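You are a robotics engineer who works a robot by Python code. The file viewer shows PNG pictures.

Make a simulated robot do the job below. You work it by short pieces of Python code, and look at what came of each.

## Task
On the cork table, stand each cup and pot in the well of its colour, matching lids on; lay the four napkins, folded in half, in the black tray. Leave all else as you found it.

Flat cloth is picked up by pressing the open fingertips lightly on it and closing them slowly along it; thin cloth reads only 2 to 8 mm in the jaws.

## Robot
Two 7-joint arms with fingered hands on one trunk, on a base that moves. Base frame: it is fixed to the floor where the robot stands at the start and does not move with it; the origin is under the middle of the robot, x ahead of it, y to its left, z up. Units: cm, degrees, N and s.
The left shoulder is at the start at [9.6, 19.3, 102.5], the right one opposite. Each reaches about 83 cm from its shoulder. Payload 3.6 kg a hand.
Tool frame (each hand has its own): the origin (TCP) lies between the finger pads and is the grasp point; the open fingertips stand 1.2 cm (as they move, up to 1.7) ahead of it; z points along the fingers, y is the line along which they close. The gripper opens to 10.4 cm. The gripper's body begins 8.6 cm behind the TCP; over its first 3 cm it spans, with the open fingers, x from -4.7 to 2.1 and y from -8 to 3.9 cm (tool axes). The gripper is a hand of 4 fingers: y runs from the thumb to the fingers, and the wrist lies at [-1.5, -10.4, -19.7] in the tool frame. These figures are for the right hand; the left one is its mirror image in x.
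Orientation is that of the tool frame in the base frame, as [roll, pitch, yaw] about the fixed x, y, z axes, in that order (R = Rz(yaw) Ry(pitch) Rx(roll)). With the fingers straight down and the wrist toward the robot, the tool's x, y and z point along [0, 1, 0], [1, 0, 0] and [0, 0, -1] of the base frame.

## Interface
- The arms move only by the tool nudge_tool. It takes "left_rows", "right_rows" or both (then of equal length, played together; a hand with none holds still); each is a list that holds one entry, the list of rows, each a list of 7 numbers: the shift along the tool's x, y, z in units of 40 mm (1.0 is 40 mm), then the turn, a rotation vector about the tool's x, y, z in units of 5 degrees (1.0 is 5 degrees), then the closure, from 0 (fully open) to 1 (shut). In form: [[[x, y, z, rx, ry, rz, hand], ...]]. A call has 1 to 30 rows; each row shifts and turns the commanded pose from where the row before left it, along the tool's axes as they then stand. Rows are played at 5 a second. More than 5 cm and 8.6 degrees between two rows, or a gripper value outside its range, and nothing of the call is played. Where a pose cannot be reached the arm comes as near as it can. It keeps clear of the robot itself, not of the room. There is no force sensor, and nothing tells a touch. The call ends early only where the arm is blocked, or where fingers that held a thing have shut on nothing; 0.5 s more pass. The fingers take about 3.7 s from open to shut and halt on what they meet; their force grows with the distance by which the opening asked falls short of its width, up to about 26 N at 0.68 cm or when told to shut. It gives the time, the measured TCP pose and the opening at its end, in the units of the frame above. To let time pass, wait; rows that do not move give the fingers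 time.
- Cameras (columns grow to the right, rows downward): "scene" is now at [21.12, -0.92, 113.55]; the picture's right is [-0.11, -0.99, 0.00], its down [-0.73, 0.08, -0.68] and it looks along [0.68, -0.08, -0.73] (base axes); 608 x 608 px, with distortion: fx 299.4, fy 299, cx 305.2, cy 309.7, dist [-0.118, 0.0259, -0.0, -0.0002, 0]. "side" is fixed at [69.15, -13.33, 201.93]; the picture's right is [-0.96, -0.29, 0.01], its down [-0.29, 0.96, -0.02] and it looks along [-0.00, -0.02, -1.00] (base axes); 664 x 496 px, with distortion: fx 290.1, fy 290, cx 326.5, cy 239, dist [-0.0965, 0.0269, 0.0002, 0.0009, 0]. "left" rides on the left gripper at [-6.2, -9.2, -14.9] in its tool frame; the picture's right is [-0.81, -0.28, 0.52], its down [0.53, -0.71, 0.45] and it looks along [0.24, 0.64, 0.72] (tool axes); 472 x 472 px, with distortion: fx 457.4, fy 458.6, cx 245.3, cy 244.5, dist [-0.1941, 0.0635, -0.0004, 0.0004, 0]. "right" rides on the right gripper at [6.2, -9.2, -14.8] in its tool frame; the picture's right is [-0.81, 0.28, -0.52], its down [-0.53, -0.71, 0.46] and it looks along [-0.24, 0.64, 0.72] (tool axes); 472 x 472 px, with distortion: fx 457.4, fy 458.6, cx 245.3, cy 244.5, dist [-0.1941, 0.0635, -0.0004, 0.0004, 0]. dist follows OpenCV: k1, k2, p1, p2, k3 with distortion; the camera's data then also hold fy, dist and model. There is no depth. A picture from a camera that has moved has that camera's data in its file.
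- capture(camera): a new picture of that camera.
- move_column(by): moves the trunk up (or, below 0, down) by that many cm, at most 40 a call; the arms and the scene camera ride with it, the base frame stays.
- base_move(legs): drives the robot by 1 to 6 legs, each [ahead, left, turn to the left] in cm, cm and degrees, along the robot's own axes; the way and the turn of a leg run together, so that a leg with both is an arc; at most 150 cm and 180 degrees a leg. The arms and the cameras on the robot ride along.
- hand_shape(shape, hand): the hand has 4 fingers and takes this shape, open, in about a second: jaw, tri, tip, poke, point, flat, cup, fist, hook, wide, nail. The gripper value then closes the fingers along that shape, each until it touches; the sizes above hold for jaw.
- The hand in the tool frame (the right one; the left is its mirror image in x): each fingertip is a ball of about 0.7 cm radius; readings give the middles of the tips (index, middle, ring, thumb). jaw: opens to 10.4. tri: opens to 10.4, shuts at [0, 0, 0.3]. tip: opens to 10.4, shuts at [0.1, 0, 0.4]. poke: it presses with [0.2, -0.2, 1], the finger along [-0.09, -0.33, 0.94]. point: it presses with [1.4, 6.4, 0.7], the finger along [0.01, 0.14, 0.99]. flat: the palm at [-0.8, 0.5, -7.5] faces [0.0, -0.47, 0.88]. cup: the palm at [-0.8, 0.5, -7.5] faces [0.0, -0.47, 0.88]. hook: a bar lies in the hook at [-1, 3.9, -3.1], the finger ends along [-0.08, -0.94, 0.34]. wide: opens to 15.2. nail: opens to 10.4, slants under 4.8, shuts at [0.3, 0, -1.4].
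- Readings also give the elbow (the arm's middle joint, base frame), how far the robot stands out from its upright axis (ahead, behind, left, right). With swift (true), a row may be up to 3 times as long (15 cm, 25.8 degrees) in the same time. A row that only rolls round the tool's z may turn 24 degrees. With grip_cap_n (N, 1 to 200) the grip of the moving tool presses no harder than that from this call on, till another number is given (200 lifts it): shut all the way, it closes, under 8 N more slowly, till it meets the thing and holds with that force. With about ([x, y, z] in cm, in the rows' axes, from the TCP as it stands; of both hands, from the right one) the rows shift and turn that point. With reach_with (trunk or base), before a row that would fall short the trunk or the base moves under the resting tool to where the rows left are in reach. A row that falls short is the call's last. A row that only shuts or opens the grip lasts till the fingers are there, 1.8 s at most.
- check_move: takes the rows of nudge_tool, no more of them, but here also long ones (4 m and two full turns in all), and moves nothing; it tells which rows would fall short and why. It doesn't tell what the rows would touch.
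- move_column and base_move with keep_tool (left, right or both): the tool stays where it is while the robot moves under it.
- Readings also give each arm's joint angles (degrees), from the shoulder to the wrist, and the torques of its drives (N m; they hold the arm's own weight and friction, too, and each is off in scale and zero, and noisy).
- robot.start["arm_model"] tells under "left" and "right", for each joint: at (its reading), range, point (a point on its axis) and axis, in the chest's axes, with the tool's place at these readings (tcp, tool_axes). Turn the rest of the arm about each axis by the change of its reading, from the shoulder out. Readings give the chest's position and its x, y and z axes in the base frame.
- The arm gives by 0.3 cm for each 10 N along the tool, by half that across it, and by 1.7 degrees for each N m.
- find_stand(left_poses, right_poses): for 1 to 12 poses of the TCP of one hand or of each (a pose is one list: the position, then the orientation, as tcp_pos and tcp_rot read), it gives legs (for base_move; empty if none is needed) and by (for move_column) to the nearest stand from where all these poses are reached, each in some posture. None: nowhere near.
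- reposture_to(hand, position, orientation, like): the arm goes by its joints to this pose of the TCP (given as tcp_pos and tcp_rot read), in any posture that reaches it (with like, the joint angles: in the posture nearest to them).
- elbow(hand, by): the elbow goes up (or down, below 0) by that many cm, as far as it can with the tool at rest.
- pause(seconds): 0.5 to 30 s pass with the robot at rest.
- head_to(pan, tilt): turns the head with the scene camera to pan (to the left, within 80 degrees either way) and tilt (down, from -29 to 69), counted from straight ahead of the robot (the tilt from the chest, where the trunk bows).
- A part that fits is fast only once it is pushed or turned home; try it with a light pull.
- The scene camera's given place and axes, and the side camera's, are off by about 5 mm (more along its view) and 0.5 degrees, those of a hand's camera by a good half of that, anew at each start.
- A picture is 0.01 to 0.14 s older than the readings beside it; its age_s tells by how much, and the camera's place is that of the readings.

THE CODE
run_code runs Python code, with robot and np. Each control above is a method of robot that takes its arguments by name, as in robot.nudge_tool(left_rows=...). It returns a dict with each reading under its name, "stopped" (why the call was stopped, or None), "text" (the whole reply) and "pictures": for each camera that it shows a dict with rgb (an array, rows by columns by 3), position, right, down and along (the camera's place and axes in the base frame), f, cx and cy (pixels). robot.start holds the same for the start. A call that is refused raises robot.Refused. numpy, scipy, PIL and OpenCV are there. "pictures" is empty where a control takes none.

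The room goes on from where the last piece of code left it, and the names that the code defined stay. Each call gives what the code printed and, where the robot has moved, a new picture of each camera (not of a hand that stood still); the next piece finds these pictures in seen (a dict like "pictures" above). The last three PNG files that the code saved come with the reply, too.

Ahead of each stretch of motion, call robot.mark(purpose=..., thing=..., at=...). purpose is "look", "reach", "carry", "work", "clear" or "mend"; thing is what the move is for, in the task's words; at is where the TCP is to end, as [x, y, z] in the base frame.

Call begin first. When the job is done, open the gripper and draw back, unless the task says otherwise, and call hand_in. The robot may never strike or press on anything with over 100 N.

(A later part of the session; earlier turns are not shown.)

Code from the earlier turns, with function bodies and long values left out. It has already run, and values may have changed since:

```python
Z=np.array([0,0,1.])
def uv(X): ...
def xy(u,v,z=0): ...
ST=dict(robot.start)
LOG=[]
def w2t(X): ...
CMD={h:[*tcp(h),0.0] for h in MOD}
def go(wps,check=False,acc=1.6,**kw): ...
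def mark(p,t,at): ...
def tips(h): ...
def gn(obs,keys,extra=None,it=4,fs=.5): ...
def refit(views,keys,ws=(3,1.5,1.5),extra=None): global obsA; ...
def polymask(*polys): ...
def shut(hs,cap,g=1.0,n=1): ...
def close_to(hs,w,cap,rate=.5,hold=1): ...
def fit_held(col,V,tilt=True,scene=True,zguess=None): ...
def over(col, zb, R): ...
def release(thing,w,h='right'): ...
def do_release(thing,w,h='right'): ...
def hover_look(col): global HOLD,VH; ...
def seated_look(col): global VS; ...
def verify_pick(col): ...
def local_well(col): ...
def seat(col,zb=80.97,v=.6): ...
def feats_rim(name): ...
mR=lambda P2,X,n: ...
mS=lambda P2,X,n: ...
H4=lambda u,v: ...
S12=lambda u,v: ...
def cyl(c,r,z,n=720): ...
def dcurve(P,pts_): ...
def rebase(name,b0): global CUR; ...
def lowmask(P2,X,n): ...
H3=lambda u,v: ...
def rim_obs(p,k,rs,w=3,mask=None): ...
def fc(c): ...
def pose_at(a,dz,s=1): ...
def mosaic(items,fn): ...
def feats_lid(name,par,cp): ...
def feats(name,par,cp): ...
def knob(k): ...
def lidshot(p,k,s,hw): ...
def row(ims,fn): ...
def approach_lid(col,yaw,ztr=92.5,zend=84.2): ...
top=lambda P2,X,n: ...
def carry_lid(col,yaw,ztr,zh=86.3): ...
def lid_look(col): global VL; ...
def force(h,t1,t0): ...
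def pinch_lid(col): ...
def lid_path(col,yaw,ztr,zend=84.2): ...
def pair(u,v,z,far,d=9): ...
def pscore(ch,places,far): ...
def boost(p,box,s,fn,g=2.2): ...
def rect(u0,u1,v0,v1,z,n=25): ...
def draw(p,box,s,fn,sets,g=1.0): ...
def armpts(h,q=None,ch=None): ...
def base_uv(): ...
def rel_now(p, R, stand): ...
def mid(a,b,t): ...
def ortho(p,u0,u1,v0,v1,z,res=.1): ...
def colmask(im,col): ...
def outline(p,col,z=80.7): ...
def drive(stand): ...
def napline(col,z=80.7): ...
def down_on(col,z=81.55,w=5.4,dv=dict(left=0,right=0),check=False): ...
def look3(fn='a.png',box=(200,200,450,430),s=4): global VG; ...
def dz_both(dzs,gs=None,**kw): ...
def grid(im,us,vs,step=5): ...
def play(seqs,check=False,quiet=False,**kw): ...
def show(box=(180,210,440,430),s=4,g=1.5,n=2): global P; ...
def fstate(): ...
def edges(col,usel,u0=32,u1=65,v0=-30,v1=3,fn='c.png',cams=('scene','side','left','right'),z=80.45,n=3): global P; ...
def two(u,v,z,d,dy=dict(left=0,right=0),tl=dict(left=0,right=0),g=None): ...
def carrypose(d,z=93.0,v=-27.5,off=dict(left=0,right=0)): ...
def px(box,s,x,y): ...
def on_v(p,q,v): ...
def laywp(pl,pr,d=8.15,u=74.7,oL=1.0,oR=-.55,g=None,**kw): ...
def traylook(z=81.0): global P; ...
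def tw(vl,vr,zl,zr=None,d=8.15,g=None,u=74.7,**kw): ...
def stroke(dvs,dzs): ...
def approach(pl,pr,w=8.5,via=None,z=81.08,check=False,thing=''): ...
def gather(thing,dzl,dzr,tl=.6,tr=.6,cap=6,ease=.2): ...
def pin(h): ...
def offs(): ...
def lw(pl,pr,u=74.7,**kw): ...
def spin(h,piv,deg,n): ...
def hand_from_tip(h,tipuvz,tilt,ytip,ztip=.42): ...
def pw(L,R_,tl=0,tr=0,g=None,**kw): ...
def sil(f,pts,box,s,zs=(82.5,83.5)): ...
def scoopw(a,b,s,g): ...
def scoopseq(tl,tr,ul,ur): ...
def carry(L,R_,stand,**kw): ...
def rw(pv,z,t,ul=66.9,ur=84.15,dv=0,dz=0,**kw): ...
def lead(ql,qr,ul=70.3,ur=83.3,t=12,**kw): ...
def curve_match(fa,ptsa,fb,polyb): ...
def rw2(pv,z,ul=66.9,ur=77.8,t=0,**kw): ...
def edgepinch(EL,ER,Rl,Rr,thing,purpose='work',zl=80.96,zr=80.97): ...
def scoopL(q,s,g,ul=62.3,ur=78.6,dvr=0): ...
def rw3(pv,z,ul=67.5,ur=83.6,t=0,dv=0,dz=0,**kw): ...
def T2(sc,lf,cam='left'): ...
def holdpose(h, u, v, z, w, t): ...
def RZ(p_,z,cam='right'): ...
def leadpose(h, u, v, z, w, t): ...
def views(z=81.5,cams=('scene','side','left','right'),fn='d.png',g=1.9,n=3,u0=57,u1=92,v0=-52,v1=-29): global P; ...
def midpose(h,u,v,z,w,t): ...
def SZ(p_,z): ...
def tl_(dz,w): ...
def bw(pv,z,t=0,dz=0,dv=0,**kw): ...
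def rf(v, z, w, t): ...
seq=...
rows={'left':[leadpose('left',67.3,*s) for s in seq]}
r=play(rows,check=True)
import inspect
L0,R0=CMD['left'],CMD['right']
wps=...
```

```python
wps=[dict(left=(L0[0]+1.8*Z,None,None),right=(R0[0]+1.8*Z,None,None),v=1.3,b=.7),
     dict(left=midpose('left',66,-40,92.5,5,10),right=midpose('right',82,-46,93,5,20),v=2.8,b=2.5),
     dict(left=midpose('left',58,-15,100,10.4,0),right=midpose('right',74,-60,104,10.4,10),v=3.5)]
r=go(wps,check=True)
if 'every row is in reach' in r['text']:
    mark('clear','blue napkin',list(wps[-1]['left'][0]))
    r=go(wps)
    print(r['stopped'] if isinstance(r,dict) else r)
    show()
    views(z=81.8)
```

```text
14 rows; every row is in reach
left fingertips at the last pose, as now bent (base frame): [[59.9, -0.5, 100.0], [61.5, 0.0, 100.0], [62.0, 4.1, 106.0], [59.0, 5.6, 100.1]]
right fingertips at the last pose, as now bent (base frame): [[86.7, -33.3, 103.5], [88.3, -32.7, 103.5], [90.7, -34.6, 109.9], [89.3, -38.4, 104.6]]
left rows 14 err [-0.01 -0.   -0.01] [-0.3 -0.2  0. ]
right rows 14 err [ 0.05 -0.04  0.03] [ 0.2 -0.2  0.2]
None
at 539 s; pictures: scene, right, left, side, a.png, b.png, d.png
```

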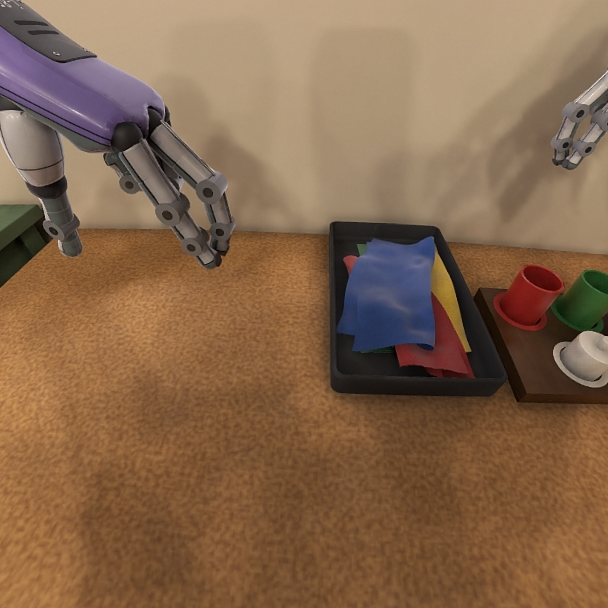

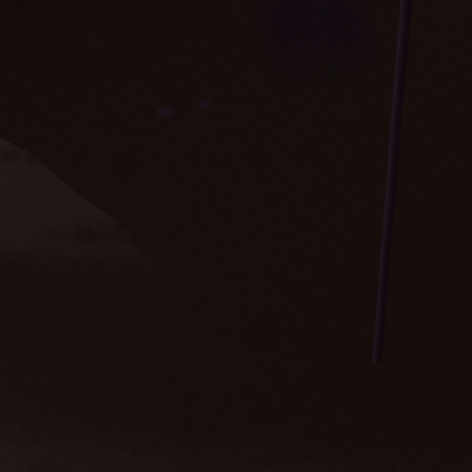

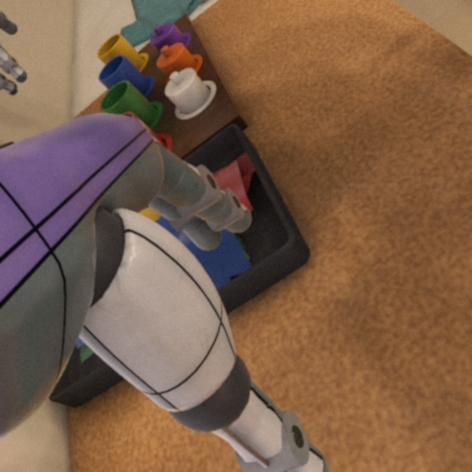

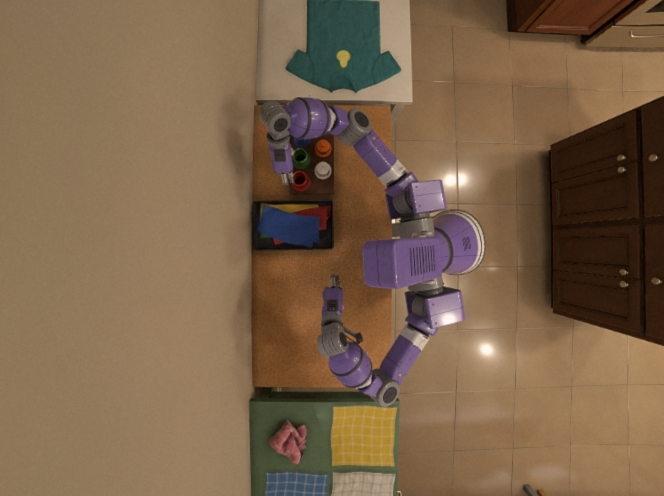

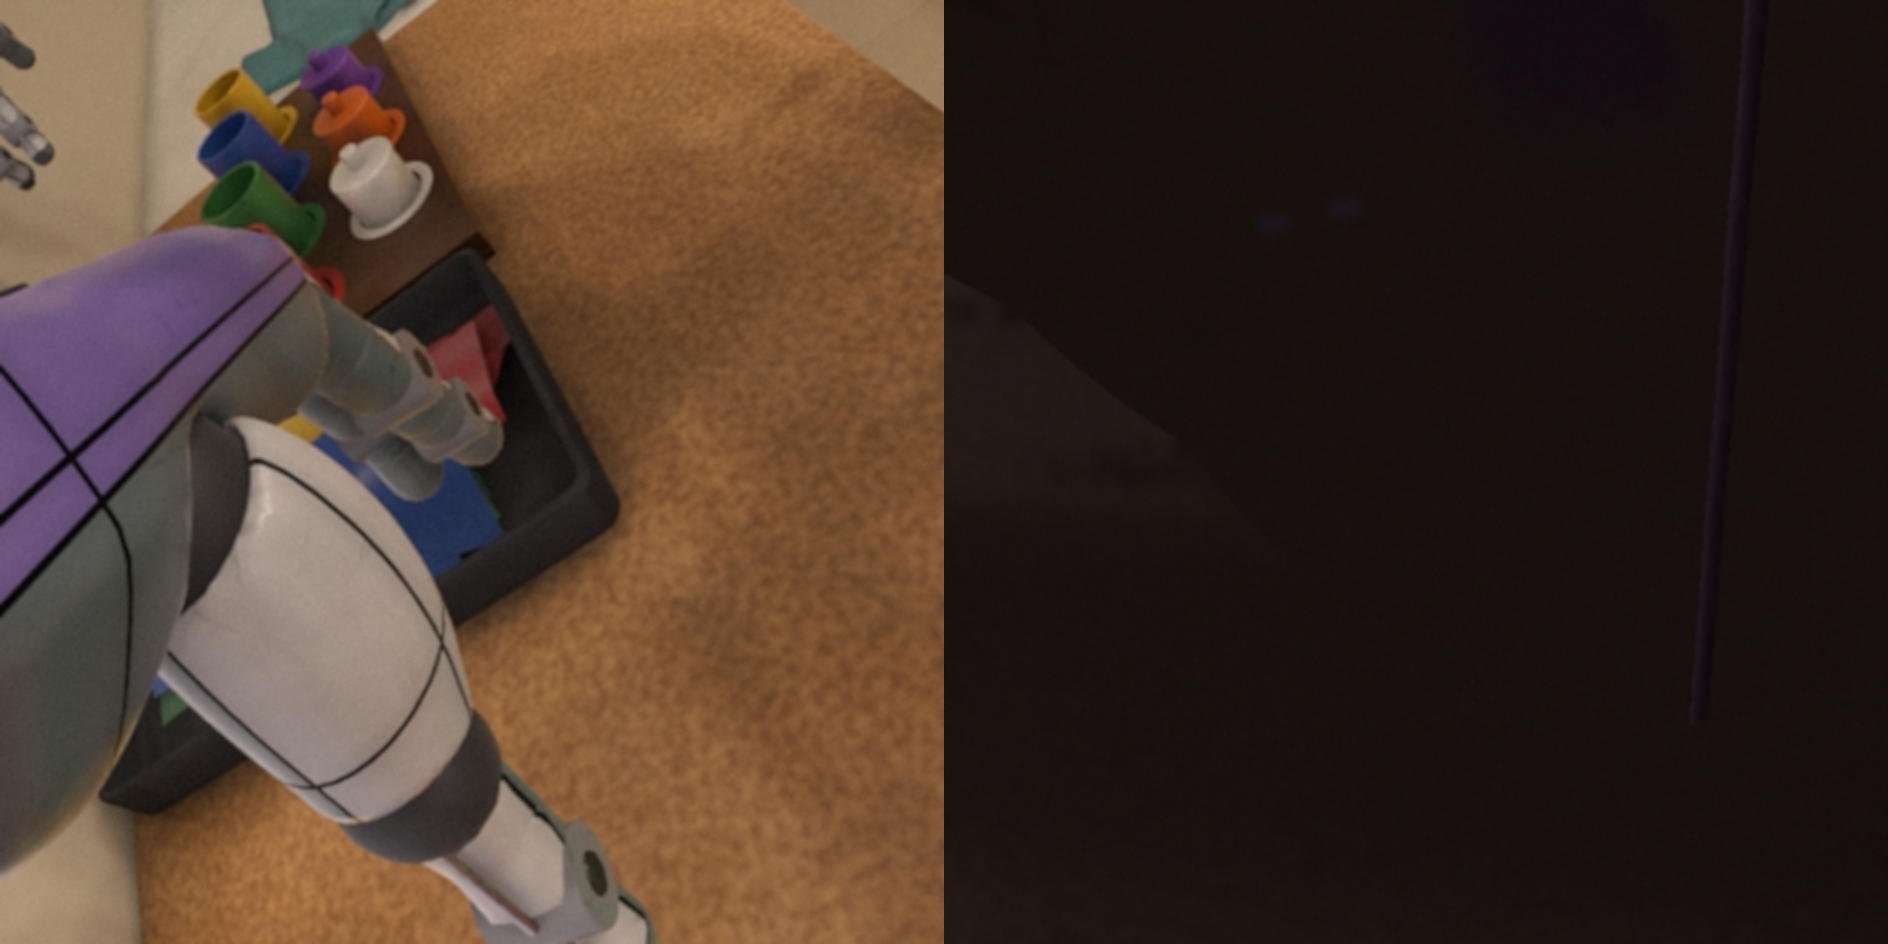

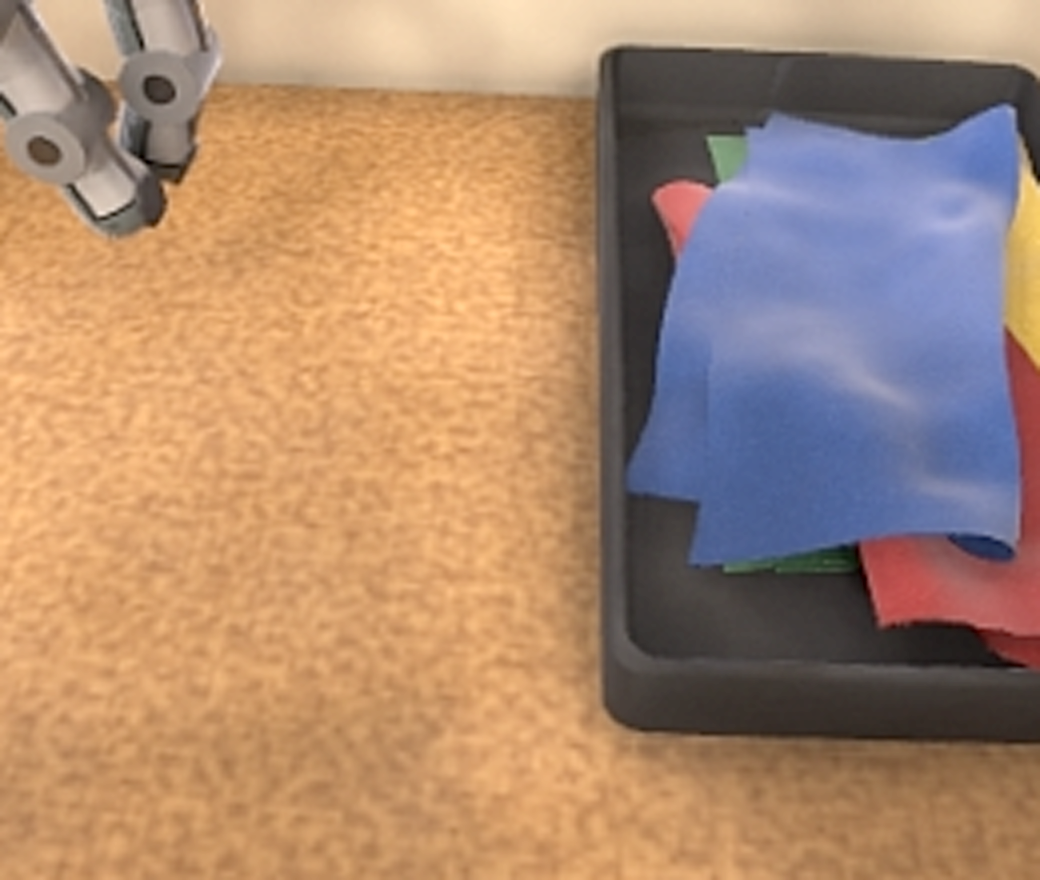

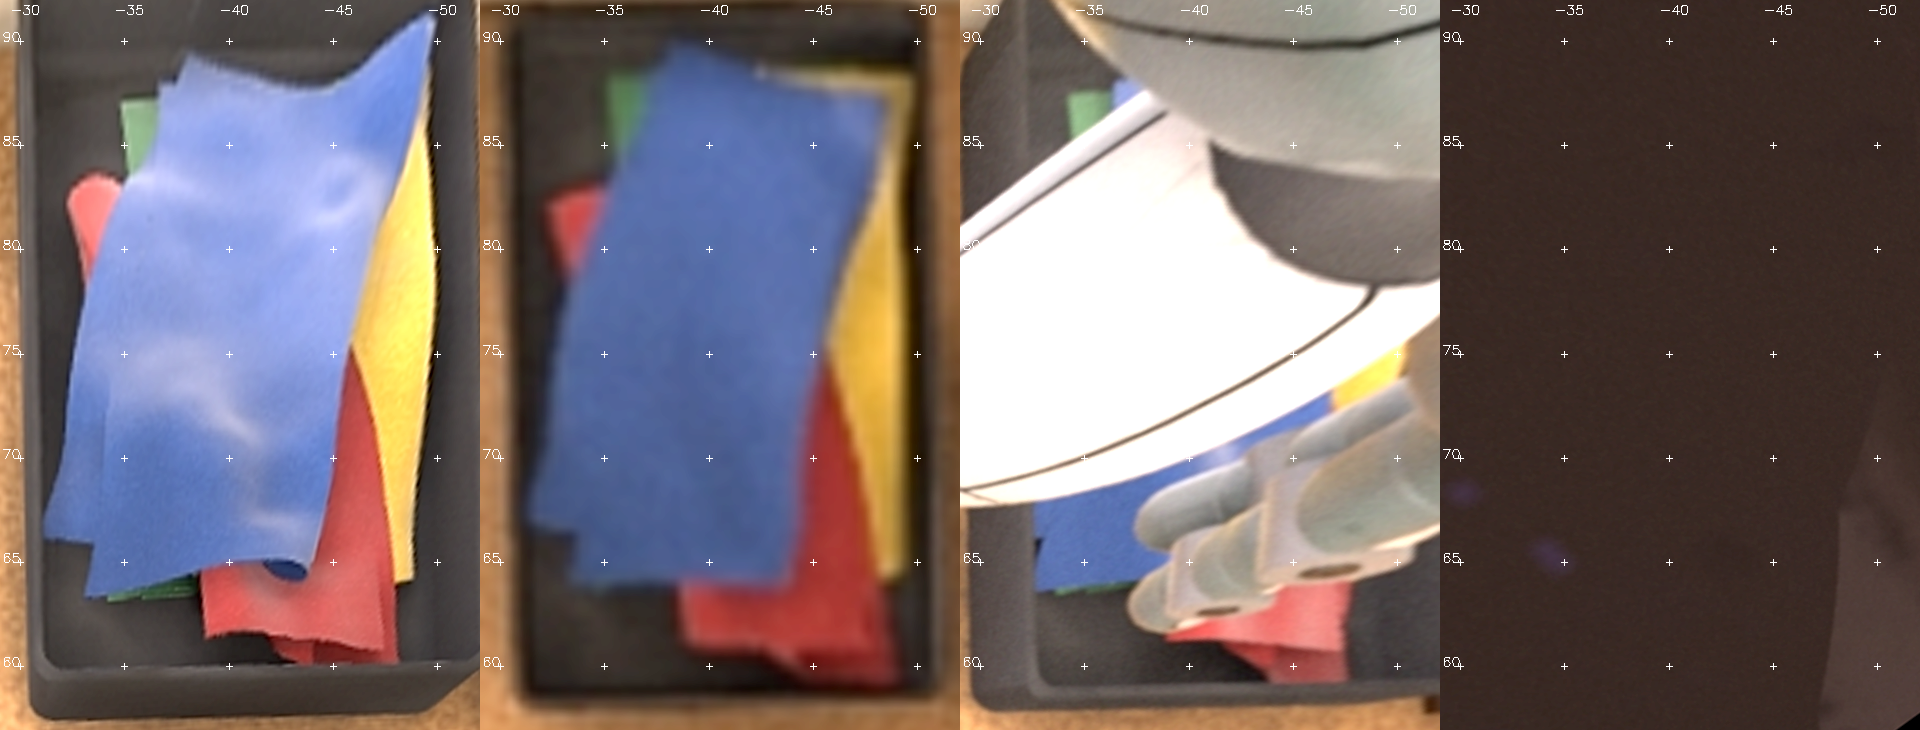

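```python
from PIL import Image
import cv2
def avg(cam,n=6):
    ims=[];p=None
    for i in range(n):
        r=robot.capture(camera=cam); p=r['pictures'][cam]; ims.append(p['rgb'].astype(float))
    return np.mean(ims,0),p,r
sc,ps,r1=avg('scene'); sd,pd_,r2=avg('side')
def crop(im,box,s,g=1.5):
    x0,y0,x1,y1=box
    a=(np.clip(im[y0:y1,x0:x1]/255,0,1)**(1/g)*255).astype(np.uint8)
    return cv2.resize(a,None,fx=s,fy=s,interpolation=cv2.INTER_CUBIC)
Image.fromarray(crop(sc,(320,210,520,405),6)).save('a.png')
Image.fromarray(crop(sd,(245,95,345,255),7)).save('b.png')
print(ps['position'],uv(np.array(ps['position'])))
print(ST['text'] if isinstance(ST,dict) and 'text' in ST else ST)
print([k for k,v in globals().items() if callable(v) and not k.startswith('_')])
```

```text
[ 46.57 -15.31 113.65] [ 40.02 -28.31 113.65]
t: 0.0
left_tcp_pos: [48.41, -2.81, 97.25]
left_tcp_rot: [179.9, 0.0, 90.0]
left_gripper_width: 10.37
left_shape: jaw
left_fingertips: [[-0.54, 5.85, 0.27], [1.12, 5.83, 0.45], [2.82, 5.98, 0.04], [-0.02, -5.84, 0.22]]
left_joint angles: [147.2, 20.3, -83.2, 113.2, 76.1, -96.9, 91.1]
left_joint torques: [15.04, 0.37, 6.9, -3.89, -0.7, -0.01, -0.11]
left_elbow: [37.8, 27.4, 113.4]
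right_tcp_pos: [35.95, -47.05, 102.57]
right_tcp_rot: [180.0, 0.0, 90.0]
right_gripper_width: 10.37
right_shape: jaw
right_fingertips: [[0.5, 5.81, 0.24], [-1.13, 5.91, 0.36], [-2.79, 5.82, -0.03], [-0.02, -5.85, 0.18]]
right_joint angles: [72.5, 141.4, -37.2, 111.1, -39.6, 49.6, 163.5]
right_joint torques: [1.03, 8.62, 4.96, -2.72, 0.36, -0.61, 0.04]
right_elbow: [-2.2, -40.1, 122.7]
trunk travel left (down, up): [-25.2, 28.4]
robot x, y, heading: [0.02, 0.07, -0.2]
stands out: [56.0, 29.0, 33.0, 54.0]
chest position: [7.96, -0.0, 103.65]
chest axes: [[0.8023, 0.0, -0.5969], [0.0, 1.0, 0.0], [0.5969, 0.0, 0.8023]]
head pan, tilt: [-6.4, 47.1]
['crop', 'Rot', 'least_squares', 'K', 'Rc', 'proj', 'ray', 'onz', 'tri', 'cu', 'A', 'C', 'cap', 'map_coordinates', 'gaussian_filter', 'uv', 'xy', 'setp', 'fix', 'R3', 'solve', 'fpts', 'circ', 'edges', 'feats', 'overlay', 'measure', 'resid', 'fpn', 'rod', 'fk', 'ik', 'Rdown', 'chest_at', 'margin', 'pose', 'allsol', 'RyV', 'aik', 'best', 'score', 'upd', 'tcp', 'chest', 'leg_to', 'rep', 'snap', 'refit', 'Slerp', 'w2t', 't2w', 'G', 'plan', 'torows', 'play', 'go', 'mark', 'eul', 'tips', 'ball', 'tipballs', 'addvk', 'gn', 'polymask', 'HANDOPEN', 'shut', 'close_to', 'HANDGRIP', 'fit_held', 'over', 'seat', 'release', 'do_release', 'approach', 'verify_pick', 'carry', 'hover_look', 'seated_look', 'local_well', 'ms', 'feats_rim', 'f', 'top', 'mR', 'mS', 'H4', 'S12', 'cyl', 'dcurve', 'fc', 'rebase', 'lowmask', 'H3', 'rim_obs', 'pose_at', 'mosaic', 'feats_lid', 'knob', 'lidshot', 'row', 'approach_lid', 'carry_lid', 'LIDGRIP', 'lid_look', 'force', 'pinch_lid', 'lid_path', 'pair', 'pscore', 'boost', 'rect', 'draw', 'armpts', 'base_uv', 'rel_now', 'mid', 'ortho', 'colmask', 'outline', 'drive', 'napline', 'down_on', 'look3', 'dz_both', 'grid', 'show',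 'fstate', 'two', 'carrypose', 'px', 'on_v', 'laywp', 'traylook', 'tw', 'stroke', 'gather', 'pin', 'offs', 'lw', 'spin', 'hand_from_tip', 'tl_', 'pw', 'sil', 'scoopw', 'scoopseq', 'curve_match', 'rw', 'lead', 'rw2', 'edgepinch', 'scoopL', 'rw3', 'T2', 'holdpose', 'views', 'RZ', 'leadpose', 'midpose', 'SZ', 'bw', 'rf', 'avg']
at 542 s; pictures: a.png, b.png
```

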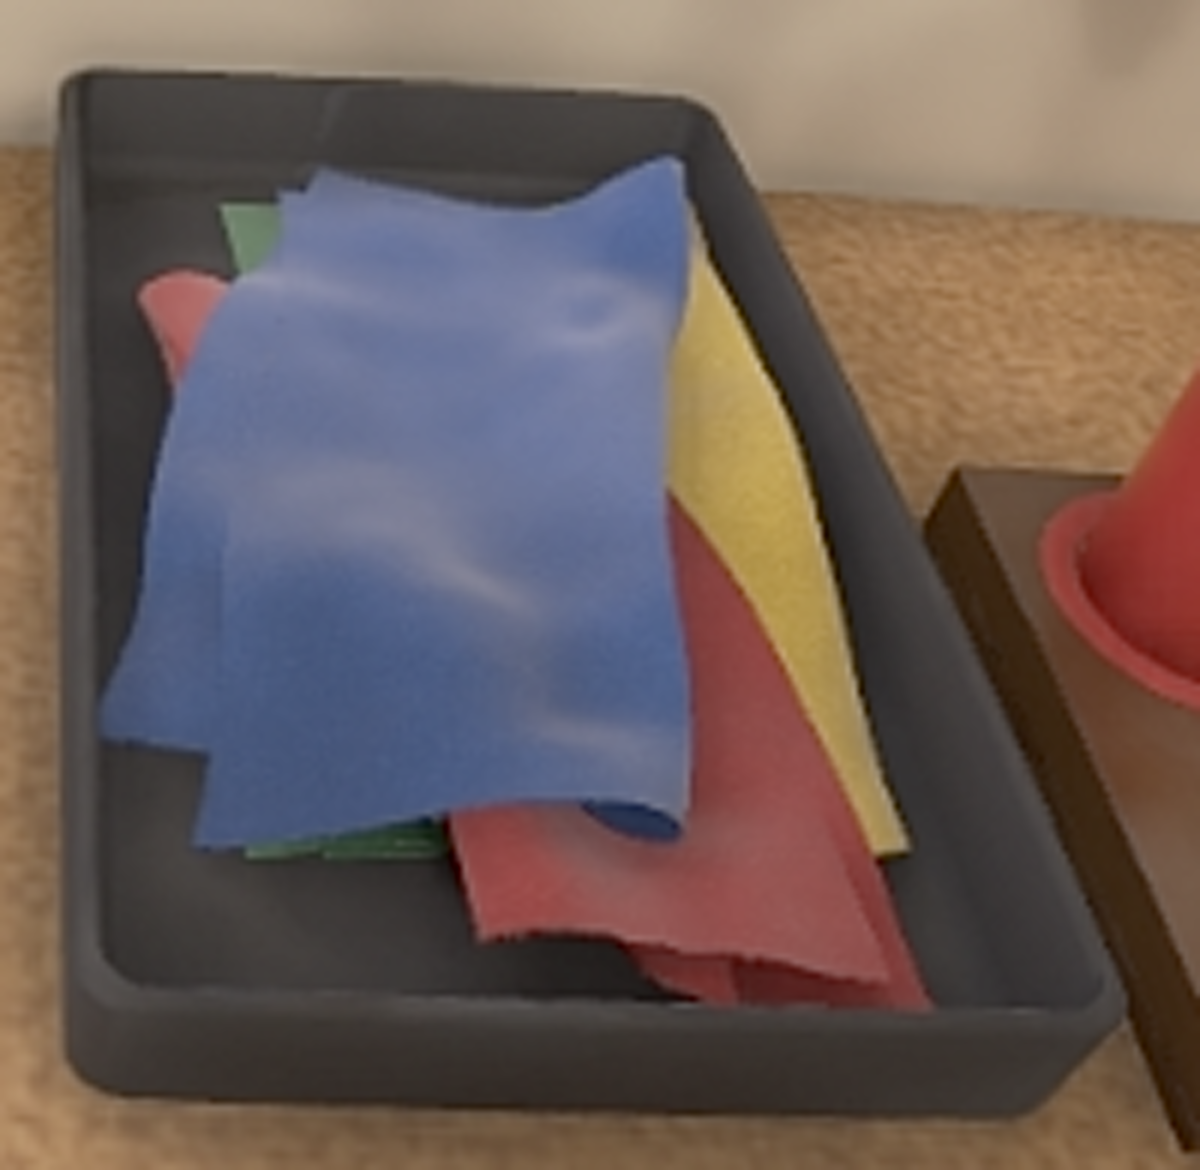

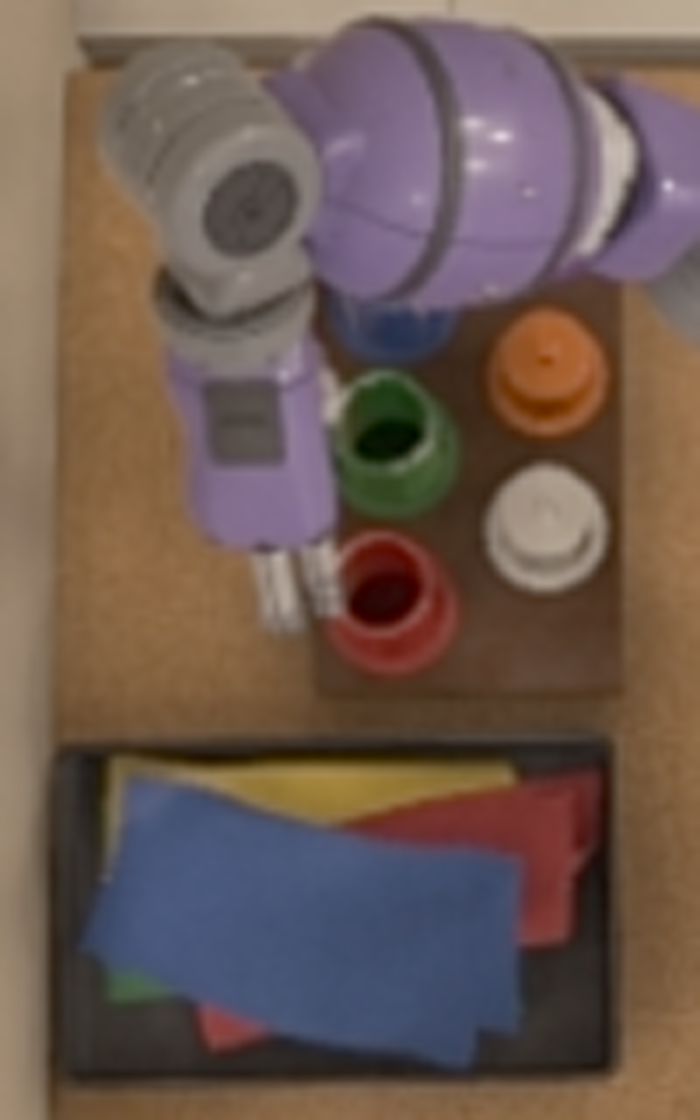

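```python
r=robot.capture(camera='right')
print(r['text'])
p=r['pictures']['right']
print({k:np.round(p[k],2) for k in ('position','right','down','along')}, p['rgb'].mean())
Image.fromarray(crop(p['rgb'].astype(float),(0,0,472,472),2,2.2)).save('a.png')
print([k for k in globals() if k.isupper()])
for j in robot.start['arm_model']['right']['joints'] if 'joints' in robot.start['arm_model']['right'] else [robot.start['arm_model']['right']]: print(j)
```

```text
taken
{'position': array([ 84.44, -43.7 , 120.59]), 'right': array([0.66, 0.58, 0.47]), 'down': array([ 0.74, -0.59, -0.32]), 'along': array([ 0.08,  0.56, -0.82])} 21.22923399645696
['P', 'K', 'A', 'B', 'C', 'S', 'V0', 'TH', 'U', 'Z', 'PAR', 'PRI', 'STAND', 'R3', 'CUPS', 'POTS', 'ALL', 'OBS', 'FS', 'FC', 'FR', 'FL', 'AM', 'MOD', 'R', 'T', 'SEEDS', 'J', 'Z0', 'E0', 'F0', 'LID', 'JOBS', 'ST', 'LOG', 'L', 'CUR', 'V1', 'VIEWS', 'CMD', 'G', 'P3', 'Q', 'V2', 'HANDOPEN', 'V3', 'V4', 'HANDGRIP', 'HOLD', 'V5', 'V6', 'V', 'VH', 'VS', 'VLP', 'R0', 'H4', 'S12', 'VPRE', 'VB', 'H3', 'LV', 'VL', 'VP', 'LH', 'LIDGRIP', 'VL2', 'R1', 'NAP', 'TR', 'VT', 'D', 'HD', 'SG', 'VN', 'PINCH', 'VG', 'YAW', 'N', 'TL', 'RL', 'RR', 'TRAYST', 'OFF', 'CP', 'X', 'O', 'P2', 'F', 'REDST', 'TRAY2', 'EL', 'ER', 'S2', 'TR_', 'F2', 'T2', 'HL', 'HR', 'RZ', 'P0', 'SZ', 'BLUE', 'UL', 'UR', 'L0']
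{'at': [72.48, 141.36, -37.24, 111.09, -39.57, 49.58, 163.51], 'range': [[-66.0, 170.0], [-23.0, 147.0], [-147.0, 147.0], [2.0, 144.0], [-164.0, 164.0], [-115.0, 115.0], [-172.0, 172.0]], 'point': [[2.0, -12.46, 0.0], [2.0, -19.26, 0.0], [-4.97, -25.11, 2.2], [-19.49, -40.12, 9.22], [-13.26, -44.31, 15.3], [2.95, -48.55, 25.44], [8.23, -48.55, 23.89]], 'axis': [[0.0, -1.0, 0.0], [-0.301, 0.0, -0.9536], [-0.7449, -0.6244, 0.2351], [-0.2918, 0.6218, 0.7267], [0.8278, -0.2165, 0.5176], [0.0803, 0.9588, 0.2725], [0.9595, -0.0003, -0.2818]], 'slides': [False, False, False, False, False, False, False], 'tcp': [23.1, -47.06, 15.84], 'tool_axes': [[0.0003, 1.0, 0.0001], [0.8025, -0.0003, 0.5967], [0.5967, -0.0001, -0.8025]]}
at 544 s; pictures: a.png
```

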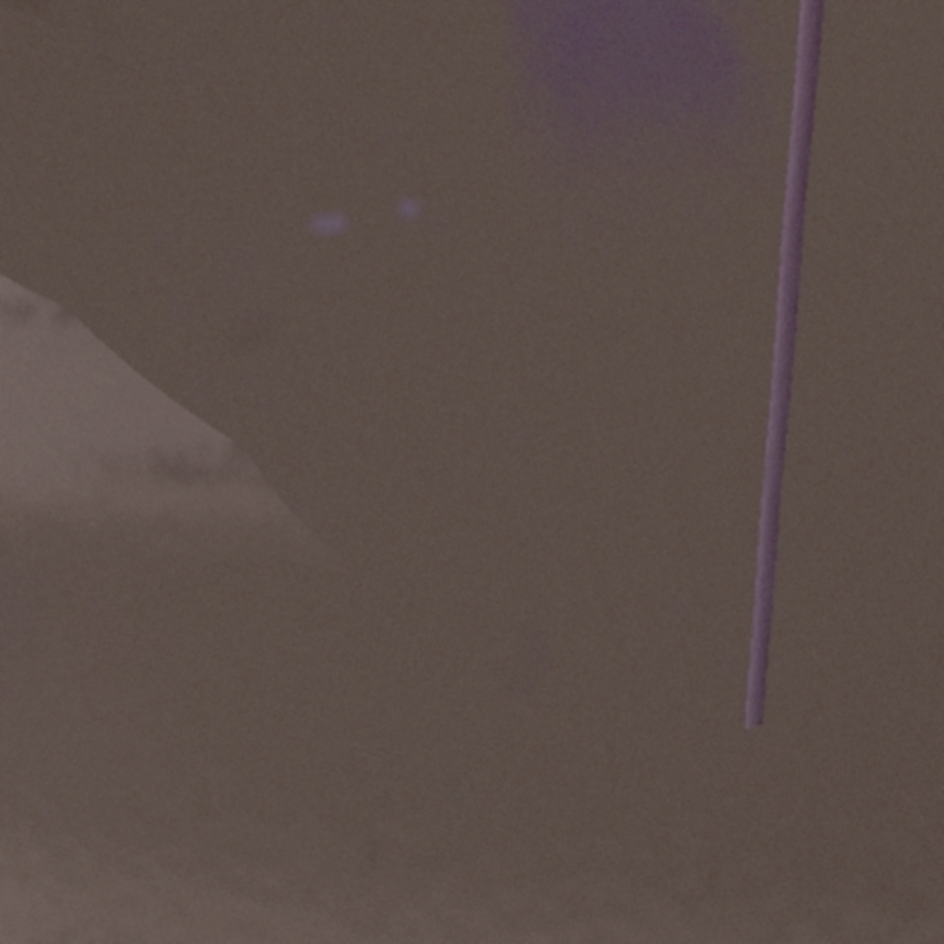

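```python
r=robot.pause(seconds=1)
print(r['text'])
def last(x):
    try: return x[-1]
    except Exception: return x
print(type(LOG),len(LOG))
for e in LOG[-4:]:
    if isinstance(e,dict): print({k:e[k] for k in e if 'right_joint' in k or k=='t'})
    else: print(str(e)[:400])
```

```text
t: 547.0
left_tcp_pos: [59.86, 2.63, 100.34]
left_tcp_rot: [179.8, 0.0, 17.1]
left_gripper_width: 9.76
left_shape: tri
left_fingertips: [[-0.86, 5.7, 0.44], [0.98, 5.92, 0.4], [2.54, -0.64, -5.63], [0.01, -5.91, 0.21]]
left_joint angles: [135.4, 49.9, -67.3, 110.7, 127.1, -83.3, -30.9]
left_joint torques: [13.72, -0.85, 6.68, -3.38, 0.32, 0.47, -0.12]
left_elbow: [36.3, 27.0, 107.0]
right_tcp_pos: [88.38, -35.63, 104.4]
right_tcp_rot: [-170.0, 0.2, -162.7]
right_gripper_width: 10.05
right_shape: tri
right_fingertips: [[0.95, 5.78, 0.3], [-0.87, 5.91, 0.41], [-2.52, -0.73, -5.56], [-0.02, -6.0, 0.25]]
right_joint angles: [143.2, 61.2, -68.0, 69.2, 112.7, -115.1, -57.5]
right_joint torques: [12.71, -3.38, 4.68, 2.23, 0.61, 0.21, 0.03]
right_elbow: [71.1, -52.6, 108.6]
trunk travel left (down, up): [-25.1, 28.5]
robot x, y, heading: [27.32, -24.24, 27.0]
stands out: [54.0, 29.0, 49.0, 55.0]
chest position: [34.44, -20.48, 103.74]
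chest axes: [[0.7146, 0.3658, -0.5962], [-0.4556, 0.8902, 0.0], [0.5308, 0.2717, 0.8028]]
head pan, tilt: [-6.4, 47.1]
<class 'list'> 203
{'t': 529.0, 'right_joint angles': [125.5, 42.4, -78.9, 67.1, 94.2, -92.8, -54.8], 'right_joint torques': [18.02, -0.03, 5.86, 1.92, 0.42, -0.01, -0.03]}
{'t': 529.9, 'right_joint angles': [126.8, 43.0, -81.7, 67.0, 94.4, -92.4, -55.4], 'right_joint torques': [17.99, -0.01, 5.57, 2.18, 0.24, 0.0, 0.0]}
{'t': 532.2, 'right_joint angles': [126.9, 43.0, -81.7, 67.0, 94.3, -92.5, -55.4], 'right_joint torques': [17.64, -0.64, 5.52, 1.97, 0.33, 0.05, 0.02]}
{'t': 535.5, 'right_joint angles': [143.2, 61.2, -68.0, 69.3, 112.7, -115.1, -57.6], 'right_joint torques': [13.27, -3.19, 4.69, 1.99, 0.52, 0.14, 0.03]}
at 547 s; pictures: scene, side
```

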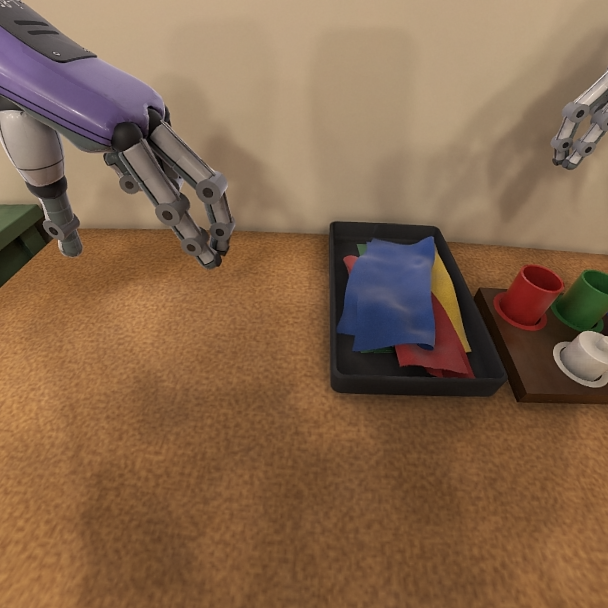

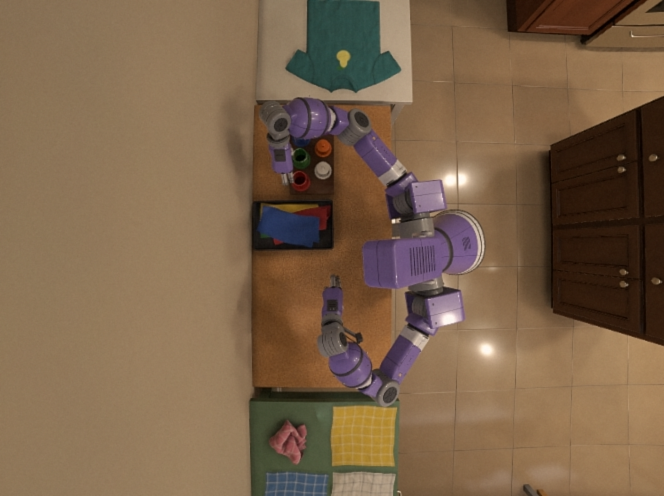

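```python
s0=robot.start['pictures']['side']['rgb']; s1=avg('side',4)[0]
both=np.hstack([s0[:,230:430],np.clip(s1[:,230:430],0,255).astype(np.uint8)])
Image.fromarray(cv2.resize(both,None,fx=2.6,fy=2.6,interpolation=cv2.INTER_CUBIC)).save('a.png')
l=avg('left',4)[0]
Image.fromarray(crop(l,(80,0,270,160),6,1.3)).save('b.png')
```

```text
at 550 s; pictures: a.png, b.png
```

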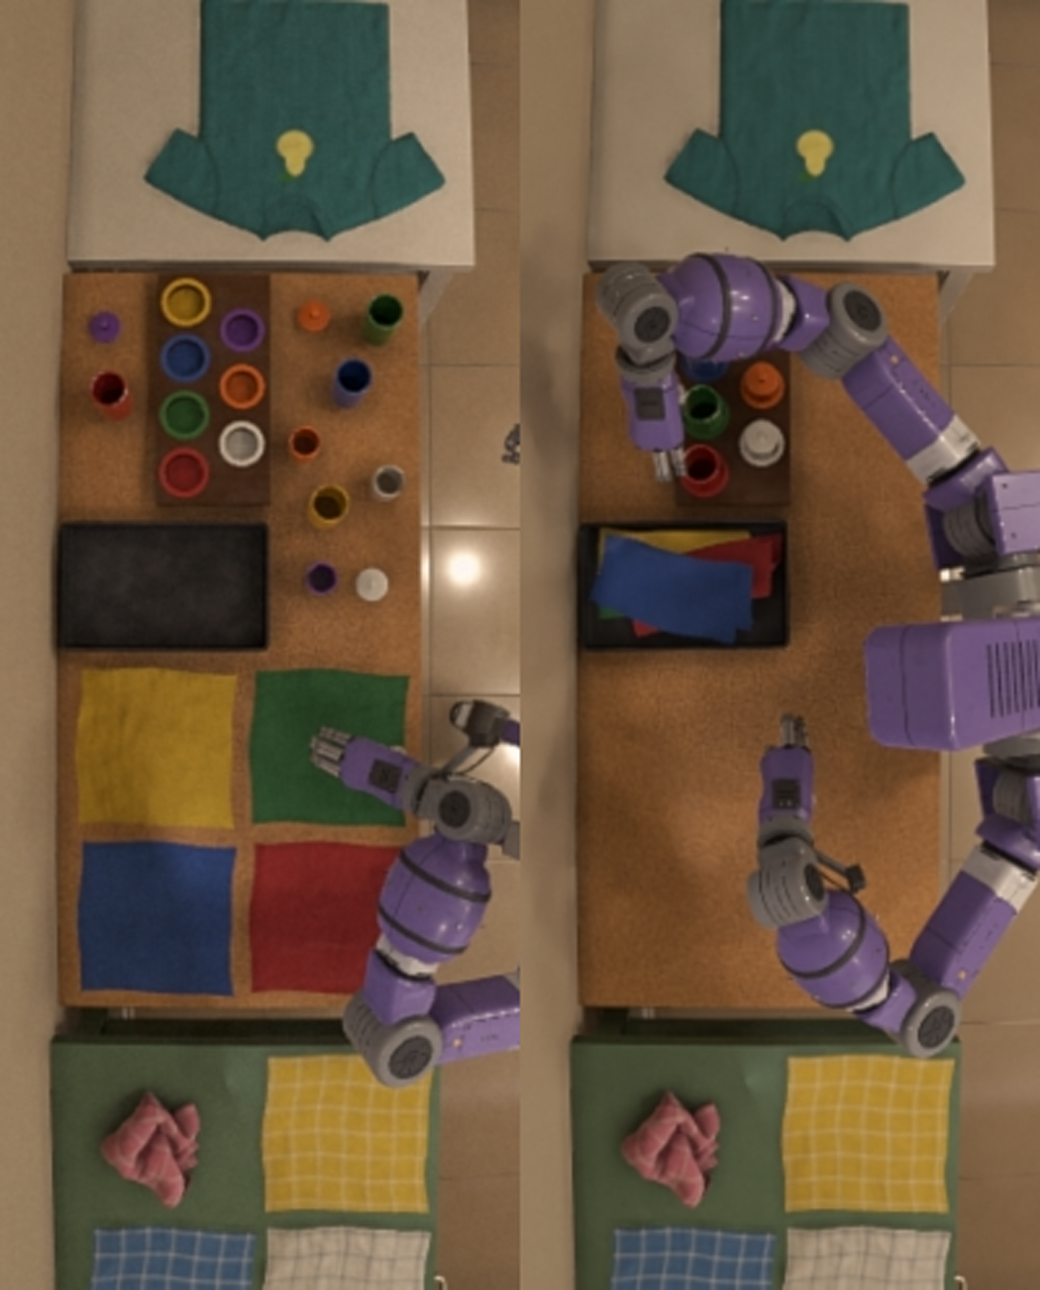

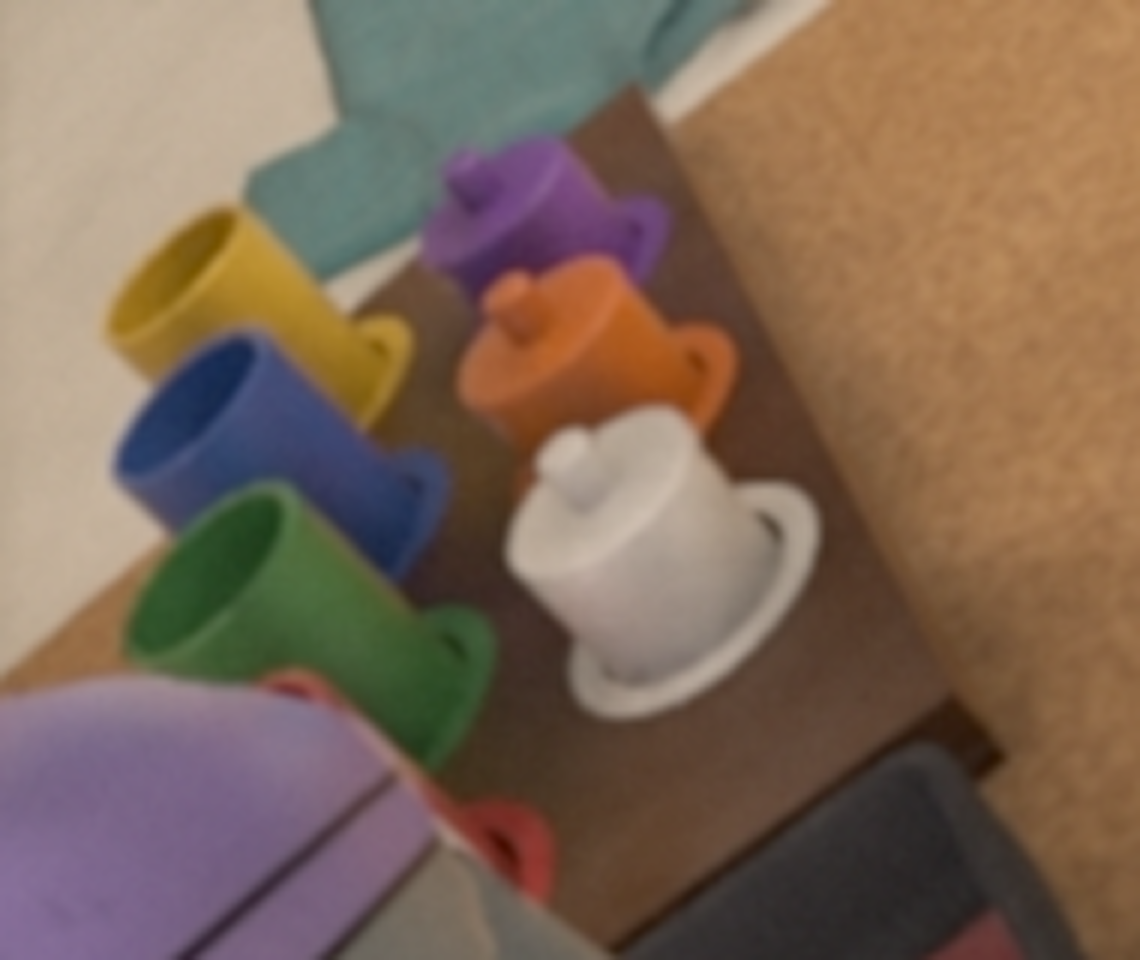

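Request:
hand_in()

```text
Handed in.
```

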